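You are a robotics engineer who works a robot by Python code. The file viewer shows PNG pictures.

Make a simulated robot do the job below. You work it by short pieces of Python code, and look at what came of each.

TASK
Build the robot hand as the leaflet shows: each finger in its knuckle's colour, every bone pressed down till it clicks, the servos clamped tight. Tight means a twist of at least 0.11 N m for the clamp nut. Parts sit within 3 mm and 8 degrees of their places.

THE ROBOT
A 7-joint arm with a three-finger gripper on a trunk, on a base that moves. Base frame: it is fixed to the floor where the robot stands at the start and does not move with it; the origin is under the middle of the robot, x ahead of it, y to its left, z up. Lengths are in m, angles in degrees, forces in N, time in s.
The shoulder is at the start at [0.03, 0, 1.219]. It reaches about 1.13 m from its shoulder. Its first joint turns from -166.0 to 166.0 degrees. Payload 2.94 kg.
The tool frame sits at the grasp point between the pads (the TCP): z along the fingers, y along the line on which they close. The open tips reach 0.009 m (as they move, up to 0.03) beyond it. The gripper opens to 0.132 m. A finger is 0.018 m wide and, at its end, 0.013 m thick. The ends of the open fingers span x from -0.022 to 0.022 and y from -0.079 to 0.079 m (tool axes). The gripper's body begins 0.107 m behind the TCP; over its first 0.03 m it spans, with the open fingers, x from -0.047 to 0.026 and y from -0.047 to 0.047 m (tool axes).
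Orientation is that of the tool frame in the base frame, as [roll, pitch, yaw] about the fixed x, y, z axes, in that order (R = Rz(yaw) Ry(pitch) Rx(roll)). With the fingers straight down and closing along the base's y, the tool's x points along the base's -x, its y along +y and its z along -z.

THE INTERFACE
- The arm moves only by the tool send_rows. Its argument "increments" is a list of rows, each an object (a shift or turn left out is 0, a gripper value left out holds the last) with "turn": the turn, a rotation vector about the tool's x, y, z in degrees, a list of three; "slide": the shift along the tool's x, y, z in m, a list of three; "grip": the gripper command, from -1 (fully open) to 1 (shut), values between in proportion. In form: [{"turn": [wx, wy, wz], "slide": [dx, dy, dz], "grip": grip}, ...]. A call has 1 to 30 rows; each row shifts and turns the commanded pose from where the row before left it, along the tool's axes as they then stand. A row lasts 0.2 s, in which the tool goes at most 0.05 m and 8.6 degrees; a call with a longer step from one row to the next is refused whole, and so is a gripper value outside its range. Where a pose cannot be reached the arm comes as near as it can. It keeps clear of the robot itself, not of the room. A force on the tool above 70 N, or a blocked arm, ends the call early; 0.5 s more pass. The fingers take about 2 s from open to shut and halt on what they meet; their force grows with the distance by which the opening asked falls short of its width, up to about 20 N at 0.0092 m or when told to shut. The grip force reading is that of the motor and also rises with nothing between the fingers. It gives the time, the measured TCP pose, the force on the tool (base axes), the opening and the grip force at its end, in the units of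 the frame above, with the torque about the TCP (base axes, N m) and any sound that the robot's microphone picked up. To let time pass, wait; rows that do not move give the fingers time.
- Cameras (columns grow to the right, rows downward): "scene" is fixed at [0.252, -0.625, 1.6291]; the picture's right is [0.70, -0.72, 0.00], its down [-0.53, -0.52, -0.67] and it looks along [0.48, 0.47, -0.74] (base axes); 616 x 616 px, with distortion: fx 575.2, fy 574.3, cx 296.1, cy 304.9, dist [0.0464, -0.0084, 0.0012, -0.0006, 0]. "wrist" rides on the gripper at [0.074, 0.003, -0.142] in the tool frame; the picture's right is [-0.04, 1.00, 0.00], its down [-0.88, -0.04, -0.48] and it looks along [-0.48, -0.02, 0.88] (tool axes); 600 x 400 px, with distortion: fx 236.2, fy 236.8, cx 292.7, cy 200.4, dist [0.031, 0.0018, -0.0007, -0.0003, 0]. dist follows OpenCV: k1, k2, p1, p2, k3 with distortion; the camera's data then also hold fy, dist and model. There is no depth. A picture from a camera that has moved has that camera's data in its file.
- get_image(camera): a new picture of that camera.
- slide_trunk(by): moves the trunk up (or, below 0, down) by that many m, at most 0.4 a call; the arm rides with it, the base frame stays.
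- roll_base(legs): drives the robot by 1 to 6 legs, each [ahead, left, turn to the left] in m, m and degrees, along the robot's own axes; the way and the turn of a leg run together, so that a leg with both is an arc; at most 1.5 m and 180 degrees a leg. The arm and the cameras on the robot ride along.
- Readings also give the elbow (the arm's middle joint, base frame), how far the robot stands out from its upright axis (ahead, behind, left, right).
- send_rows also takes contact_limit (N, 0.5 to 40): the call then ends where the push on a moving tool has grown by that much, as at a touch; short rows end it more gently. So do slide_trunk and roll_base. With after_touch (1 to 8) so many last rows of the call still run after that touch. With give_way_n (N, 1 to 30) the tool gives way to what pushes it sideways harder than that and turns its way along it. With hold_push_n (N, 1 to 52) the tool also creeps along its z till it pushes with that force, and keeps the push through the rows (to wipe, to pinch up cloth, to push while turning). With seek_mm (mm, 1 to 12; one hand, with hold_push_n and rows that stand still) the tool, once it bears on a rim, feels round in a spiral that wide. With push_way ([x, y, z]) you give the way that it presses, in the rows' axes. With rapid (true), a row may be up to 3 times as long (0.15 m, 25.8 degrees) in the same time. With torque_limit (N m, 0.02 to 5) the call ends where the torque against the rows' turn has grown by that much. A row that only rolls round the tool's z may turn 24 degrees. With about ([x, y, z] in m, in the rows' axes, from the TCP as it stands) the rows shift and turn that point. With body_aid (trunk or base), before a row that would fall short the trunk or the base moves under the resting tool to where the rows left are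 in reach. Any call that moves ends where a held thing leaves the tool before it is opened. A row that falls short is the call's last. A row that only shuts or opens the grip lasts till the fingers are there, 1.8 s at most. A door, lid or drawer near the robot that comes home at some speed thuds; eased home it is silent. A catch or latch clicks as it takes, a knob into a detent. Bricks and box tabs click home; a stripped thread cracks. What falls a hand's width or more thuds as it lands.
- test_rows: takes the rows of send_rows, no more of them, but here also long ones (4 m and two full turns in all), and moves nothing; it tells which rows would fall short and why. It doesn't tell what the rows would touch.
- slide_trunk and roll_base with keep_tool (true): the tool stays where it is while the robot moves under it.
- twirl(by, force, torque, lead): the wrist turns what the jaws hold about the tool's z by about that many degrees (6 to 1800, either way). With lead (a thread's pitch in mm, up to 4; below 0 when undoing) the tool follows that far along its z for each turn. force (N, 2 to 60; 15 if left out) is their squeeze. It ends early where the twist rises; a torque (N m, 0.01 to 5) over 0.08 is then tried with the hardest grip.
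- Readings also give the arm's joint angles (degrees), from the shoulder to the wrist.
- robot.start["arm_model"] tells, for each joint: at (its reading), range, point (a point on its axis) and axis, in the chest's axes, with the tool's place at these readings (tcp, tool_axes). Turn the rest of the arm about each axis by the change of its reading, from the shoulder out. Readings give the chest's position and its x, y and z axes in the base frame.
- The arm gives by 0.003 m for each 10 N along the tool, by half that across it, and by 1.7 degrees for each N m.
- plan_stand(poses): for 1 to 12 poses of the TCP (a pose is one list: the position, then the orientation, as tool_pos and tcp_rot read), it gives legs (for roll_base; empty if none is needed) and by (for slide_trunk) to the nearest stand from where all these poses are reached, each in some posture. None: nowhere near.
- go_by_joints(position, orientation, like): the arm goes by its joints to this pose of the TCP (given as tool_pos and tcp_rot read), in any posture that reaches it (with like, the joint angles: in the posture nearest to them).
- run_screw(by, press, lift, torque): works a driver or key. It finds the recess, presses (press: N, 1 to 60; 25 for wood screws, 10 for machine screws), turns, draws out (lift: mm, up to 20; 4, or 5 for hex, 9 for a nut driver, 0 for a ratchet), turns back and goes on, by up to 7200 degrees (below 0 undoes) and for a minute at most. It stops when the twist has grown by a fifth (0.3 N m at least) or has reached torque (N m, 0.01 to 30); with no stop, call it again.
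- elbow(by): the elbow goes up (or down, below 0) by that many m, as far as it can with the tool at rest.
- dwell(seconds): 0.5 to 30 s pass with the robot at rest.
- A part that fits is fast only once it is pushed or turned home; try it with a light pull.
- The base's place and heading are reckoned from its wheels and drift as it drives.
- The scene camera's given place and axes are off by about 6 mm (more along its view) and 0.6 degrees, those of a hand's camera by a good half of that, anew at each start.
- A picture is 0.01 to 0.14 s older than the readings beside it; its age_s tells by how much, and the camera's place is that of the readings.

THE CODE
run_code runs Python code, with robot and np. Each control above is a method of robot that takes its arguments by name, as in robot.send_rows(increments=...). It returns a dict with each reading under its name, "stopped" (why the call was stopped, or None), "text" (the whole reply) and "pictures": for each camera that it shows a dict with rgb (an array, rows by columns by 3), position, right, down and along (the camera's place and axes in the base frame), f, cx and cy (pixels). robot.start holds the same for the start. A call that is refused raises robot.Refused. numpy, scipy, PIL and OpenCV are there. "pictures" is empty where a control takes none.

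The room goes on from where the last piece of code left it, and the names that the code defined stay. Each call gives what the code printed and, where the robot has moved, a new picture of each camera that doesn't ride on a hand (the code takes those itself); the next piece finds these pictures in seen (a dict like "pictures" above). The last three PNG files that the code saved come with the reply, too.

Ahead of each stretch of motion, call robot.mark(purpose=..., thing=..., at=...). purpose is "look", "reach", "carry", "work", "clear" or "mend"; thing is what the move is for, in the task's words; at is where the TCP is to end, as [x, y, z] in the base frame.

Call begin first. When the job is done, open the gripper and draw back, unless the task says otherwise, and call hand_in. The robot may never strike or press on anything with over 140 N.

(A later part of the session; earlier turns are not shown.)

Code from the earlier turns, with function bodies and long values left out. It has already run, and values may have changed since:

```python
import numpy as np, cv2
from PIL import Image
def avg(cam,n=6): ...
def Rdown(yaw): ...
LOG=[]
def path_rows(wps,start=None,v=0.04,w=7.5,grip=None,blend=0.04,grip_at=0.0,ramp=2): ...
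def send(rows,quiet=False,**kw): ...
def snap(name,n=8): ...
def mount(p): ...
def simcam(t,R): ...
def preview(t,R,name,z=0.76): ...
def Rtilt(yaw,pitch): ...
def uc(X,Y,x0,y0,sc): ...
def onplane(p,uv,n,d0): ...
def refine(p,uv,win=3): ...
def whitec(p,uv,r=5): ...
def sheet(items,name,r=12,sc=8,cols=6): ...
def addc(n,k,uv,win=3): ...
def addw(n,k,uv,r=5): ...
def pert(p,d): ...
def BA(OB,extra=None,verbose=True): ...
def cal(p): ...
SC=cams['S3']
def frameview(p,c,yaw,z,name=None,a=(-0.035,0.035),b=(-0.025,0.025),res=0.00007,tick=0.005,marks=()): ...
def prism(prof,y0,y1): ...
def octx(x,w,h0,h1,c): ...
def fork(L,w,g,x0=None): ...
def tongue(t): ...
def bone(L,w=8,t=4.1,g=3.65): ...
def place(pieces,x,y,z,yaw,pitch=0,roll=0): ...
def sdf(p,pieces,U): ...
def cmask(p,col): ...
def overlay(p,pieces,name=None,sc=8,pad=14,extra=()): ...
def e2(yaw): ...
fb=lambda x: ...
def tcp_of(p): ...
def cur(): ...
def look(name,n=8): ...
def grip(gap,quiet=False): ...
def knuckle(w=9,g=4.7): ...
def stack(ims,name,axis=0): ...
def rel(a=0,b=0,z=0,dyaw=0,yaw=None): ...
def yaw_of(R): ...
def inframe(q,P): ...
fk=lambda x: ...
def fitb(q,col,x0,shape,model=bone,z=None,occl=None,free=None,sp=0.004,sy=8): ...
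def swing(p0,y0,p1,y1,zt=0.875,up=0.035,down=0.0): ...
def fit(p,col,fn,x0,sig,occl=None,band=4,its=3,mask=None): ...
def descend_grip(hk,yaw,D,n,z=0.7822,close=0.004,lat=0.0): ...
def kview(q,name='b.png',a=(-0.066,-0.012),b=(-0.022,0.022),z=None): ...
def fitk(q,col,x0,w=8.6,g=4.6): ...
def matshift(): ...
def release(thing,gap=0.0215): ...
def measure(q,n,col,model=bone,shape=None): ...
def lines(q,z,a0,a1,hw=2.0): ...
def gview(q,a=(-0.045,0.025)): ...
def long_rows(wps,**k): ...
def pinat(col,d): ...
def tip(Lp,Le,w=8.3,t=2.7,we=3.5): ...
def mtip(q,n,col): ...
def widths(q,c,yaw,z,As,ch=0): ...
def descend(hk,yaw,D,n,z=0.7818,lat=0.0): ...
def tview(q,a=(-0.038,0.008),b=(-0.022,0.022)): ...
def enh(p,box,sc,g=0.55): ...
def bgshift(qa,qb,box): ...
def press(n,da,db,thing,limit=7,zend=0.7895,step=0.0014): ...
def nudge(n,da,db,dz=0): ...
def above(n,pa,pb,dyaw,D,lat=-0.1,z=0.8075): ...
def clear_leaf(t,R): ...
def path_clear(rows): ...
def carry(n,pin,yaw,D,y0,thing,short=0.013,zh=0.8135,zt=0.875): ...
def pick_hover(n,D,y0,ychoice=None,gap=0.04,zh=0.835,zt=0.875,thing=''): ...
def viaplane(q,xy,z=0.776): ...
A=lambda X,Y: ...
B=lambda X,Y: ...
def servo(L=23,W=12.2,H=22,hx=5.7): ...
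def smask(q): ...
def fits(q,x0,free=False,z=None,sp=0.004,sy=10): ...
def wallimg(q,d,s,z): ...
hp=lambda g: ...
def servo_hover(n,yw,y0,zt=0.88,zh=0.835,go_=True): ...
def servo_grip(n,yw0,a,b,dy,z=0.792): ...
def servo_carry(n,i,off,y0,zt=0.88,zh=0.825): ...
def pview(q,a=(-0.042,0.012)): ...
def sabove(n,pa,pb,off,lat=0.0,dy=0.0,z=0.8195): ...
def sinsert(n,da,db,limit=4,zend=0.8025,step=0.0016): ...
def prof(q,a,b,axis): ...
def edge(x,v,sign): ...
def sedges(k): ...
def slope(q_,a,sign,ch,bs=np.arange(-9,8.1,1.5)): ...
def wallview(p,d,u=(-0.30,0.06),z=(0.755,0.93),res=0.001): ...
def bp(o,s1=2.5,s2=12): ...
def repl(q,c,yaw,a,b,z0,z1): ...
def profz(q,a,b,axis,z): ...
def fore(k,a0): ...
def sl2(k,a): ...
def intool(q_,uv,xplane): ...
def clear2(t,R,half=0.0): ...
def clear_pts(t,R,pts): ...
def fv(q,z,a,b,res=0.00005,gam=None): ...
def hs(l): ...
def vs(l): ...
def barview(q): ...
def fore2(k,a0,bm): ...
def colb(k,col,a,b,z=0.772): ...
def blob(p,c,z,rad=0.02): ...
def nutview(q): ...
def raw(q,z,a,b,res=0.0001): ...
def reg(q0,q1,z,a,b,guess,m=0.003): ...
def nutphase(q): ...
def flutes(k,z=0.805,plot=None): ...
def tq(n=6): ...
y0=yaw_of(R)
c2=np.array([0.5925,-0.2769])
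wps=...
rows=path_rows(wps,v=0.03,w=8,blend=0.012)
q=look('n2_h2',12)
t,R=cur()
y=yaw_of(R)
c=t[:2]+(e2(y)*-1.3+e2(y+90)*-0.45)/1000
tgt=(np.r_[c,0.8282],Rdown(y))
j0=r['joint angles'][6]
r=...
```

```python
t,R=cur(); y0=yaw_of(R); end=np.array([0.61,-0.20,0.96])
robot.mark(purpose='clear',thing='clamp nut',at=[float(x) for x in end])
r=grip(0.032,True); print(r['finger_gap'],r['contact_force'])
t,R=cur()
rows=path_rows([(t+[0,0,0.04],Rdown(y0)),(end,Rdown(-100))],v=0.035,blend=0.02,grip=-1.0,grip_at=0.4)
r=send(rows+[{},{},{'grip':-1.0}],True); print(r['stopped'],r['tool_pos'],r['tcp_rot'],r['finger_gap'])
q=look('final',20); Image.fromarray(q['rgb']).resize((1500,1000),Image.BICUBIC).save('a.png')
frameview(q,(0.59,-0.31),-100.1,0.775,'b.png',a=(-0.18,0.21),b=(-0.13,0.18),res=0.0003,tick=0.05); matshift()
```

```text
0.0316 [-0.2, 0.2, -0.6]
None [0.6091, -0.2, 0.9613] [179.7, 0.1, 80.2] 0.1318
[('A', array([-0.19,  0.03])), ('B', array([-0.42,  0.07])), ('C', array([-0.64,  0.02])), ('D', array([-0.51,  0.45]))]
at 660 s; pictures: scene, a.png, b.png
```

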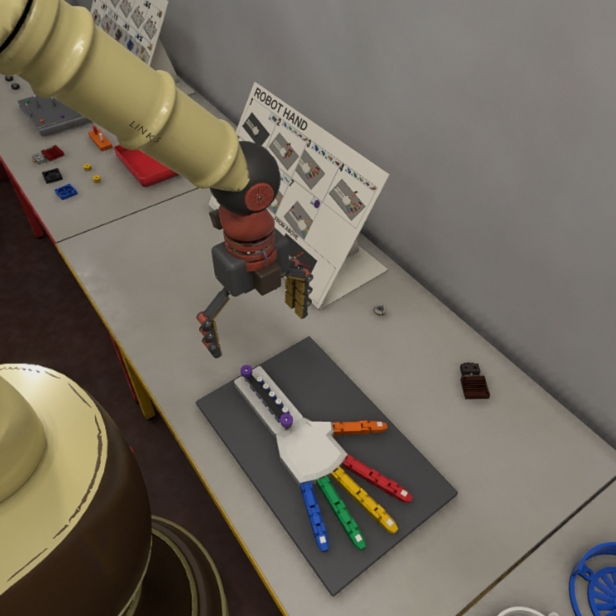

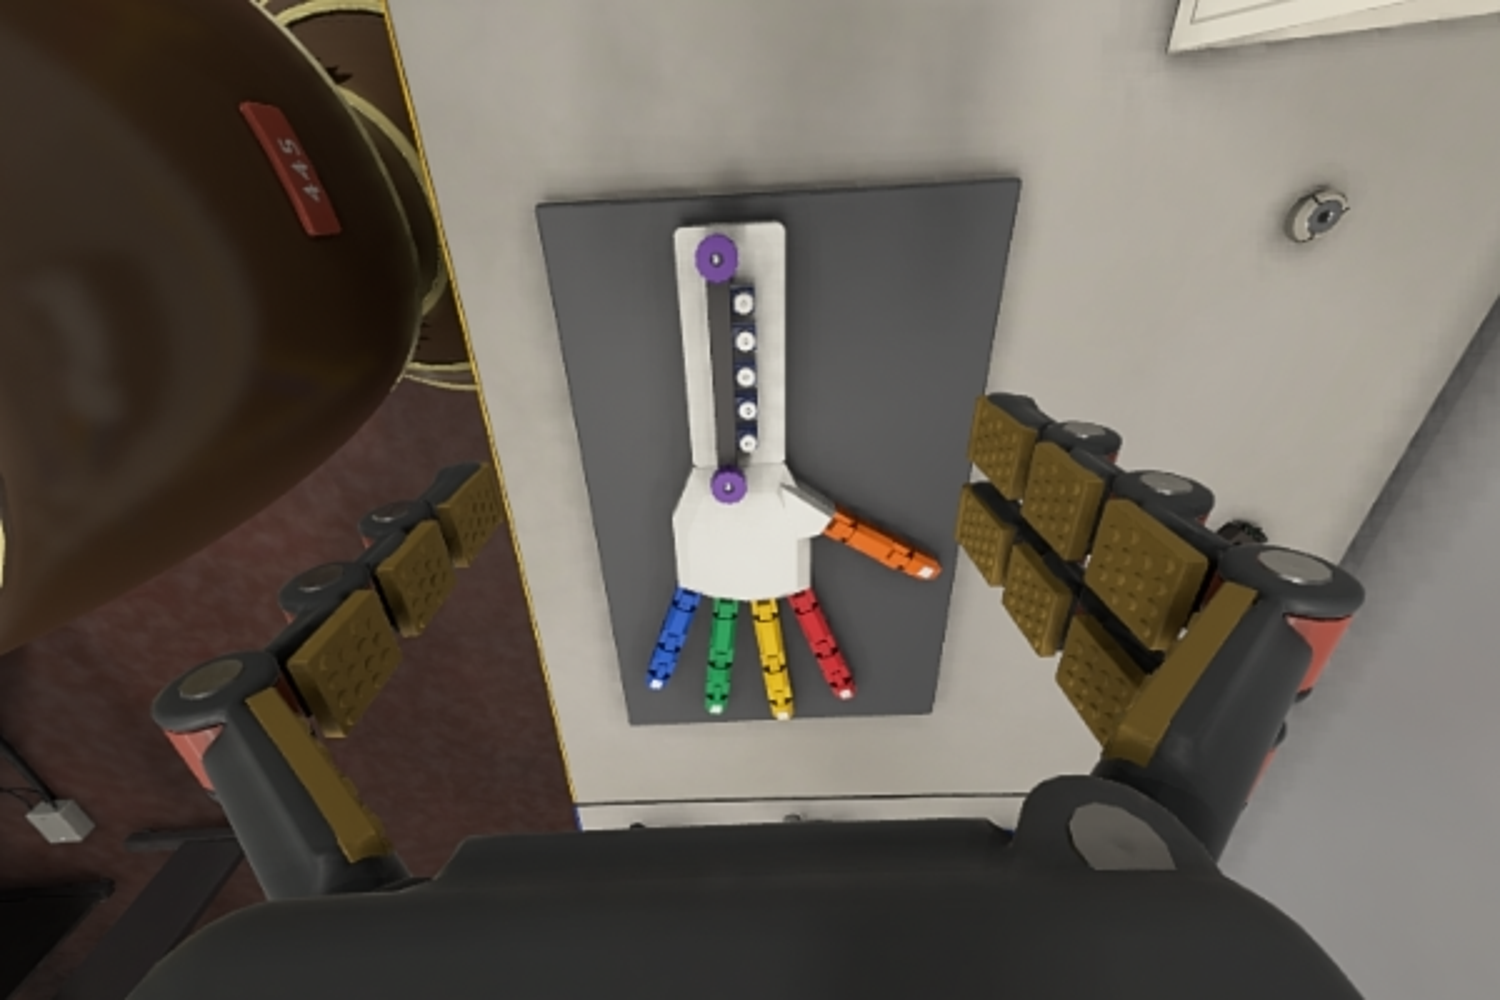

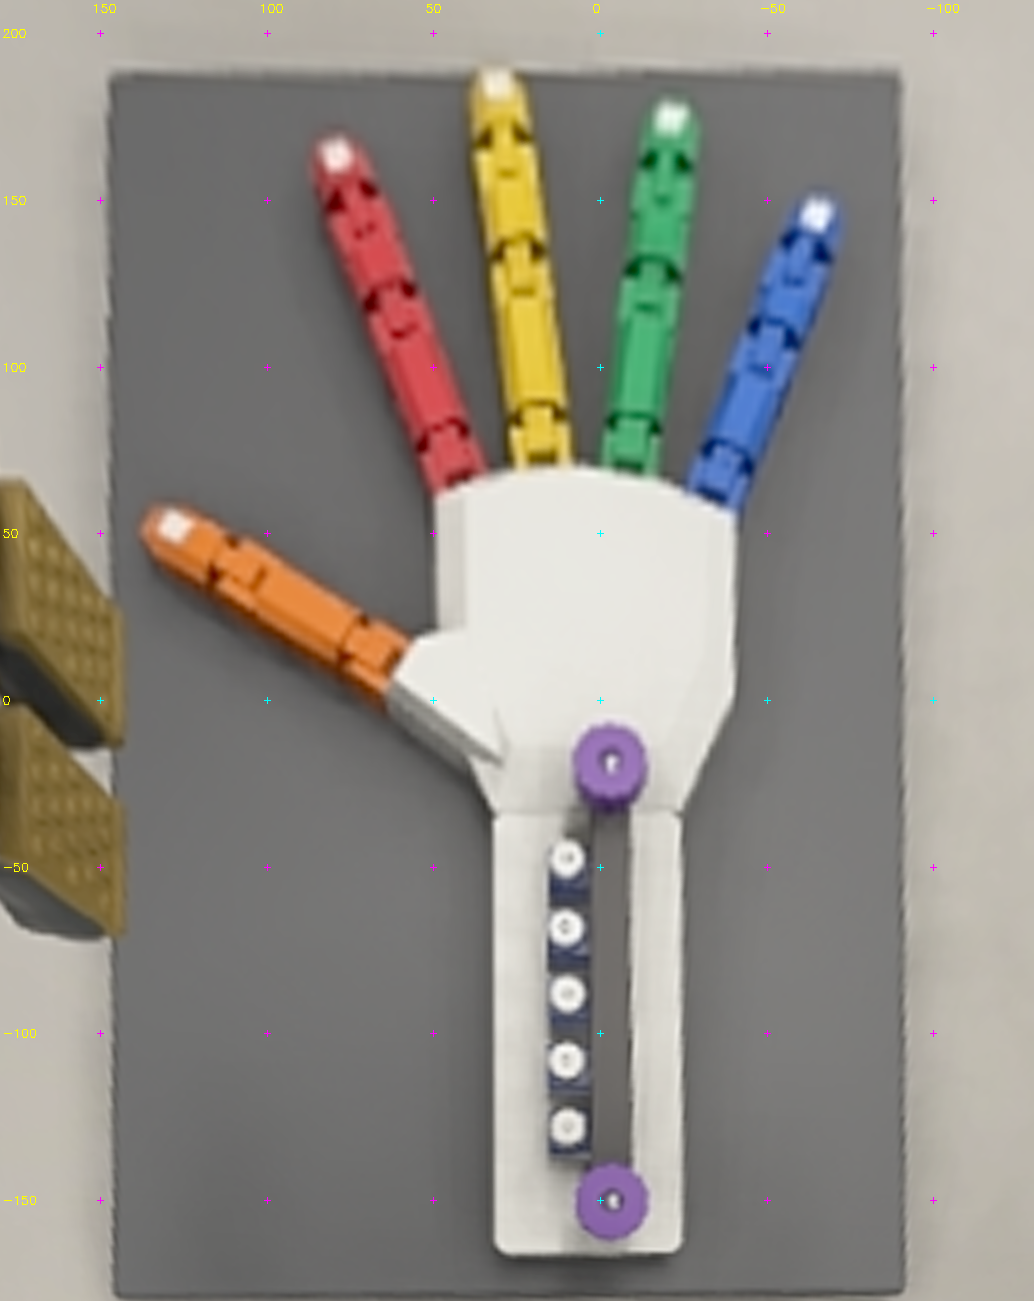

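```python
from collections import Counter
print(Counter([l.strip() for t_ in LOG for l in t_.split('\n') if 'heard' in l]))
print(Counter([l.strip()[:60] for t_ in LOG for l in t_.split('\n') if 'stopped' in l]))
s=avg('scene',8); Image.fromarray(np.hstack([SC['rgb'],s['rgb']])).save('a.png')
```

```text
Counter({'heard: snap': 14})
Counter({'stopped in row 14: the force on the tool changed by as much ': 6, 'stopped in row 5: the force on the tool changed by as much a': 4, 'stopped: the twist at the wrist rose to the torque asked for': 4, 'stopped in row 11: the force on the tool changed by as much ': 3, 'stopped in row 15: the force on the tool changed by as much ': 3, 'stopped in row 13: the force on the tool changed by as much ': 3, 'stopped in row 12: the force on the tool changed by as much ': 2, 'stopped in row 16: the force on the tool changed by as much ': 2, 'stopped in row 7: the force on the tool changed by as much a': 1, 'stopped in row 4: the force on the tool changed by as much a': 1, 'stopped in row 8: the force on the tool changed by as much a': 1, 'stopped in row 3: the torque grew by the amount asked; the c': 1})
at 660 s; pictures: a.png
```

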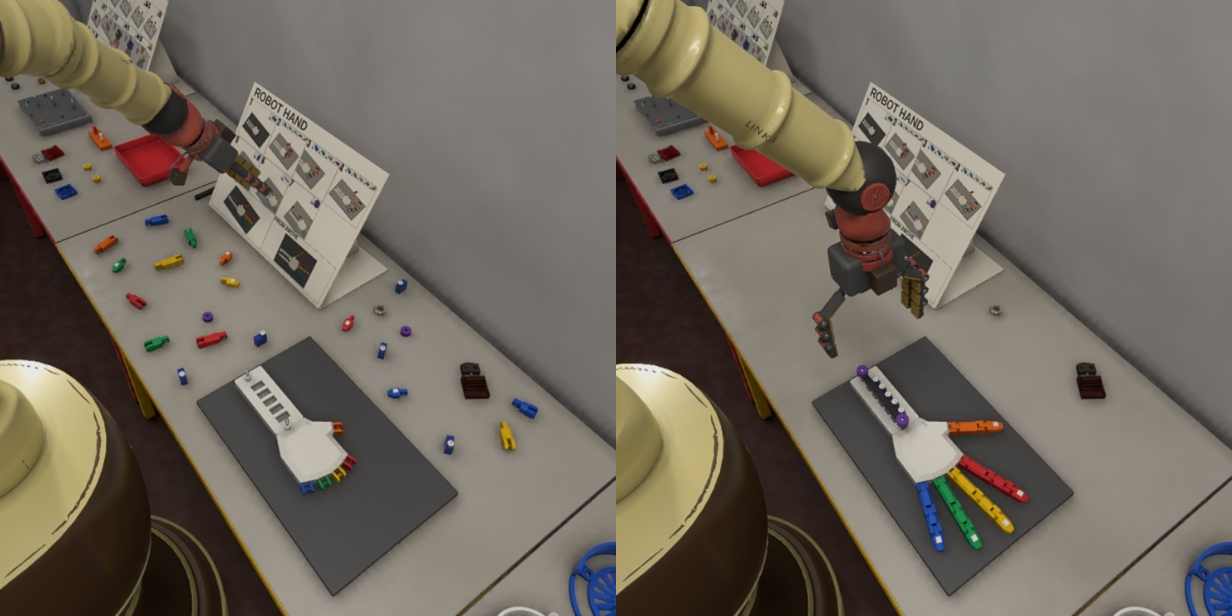

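Request:
hand_in()

```text
Handed in.
```

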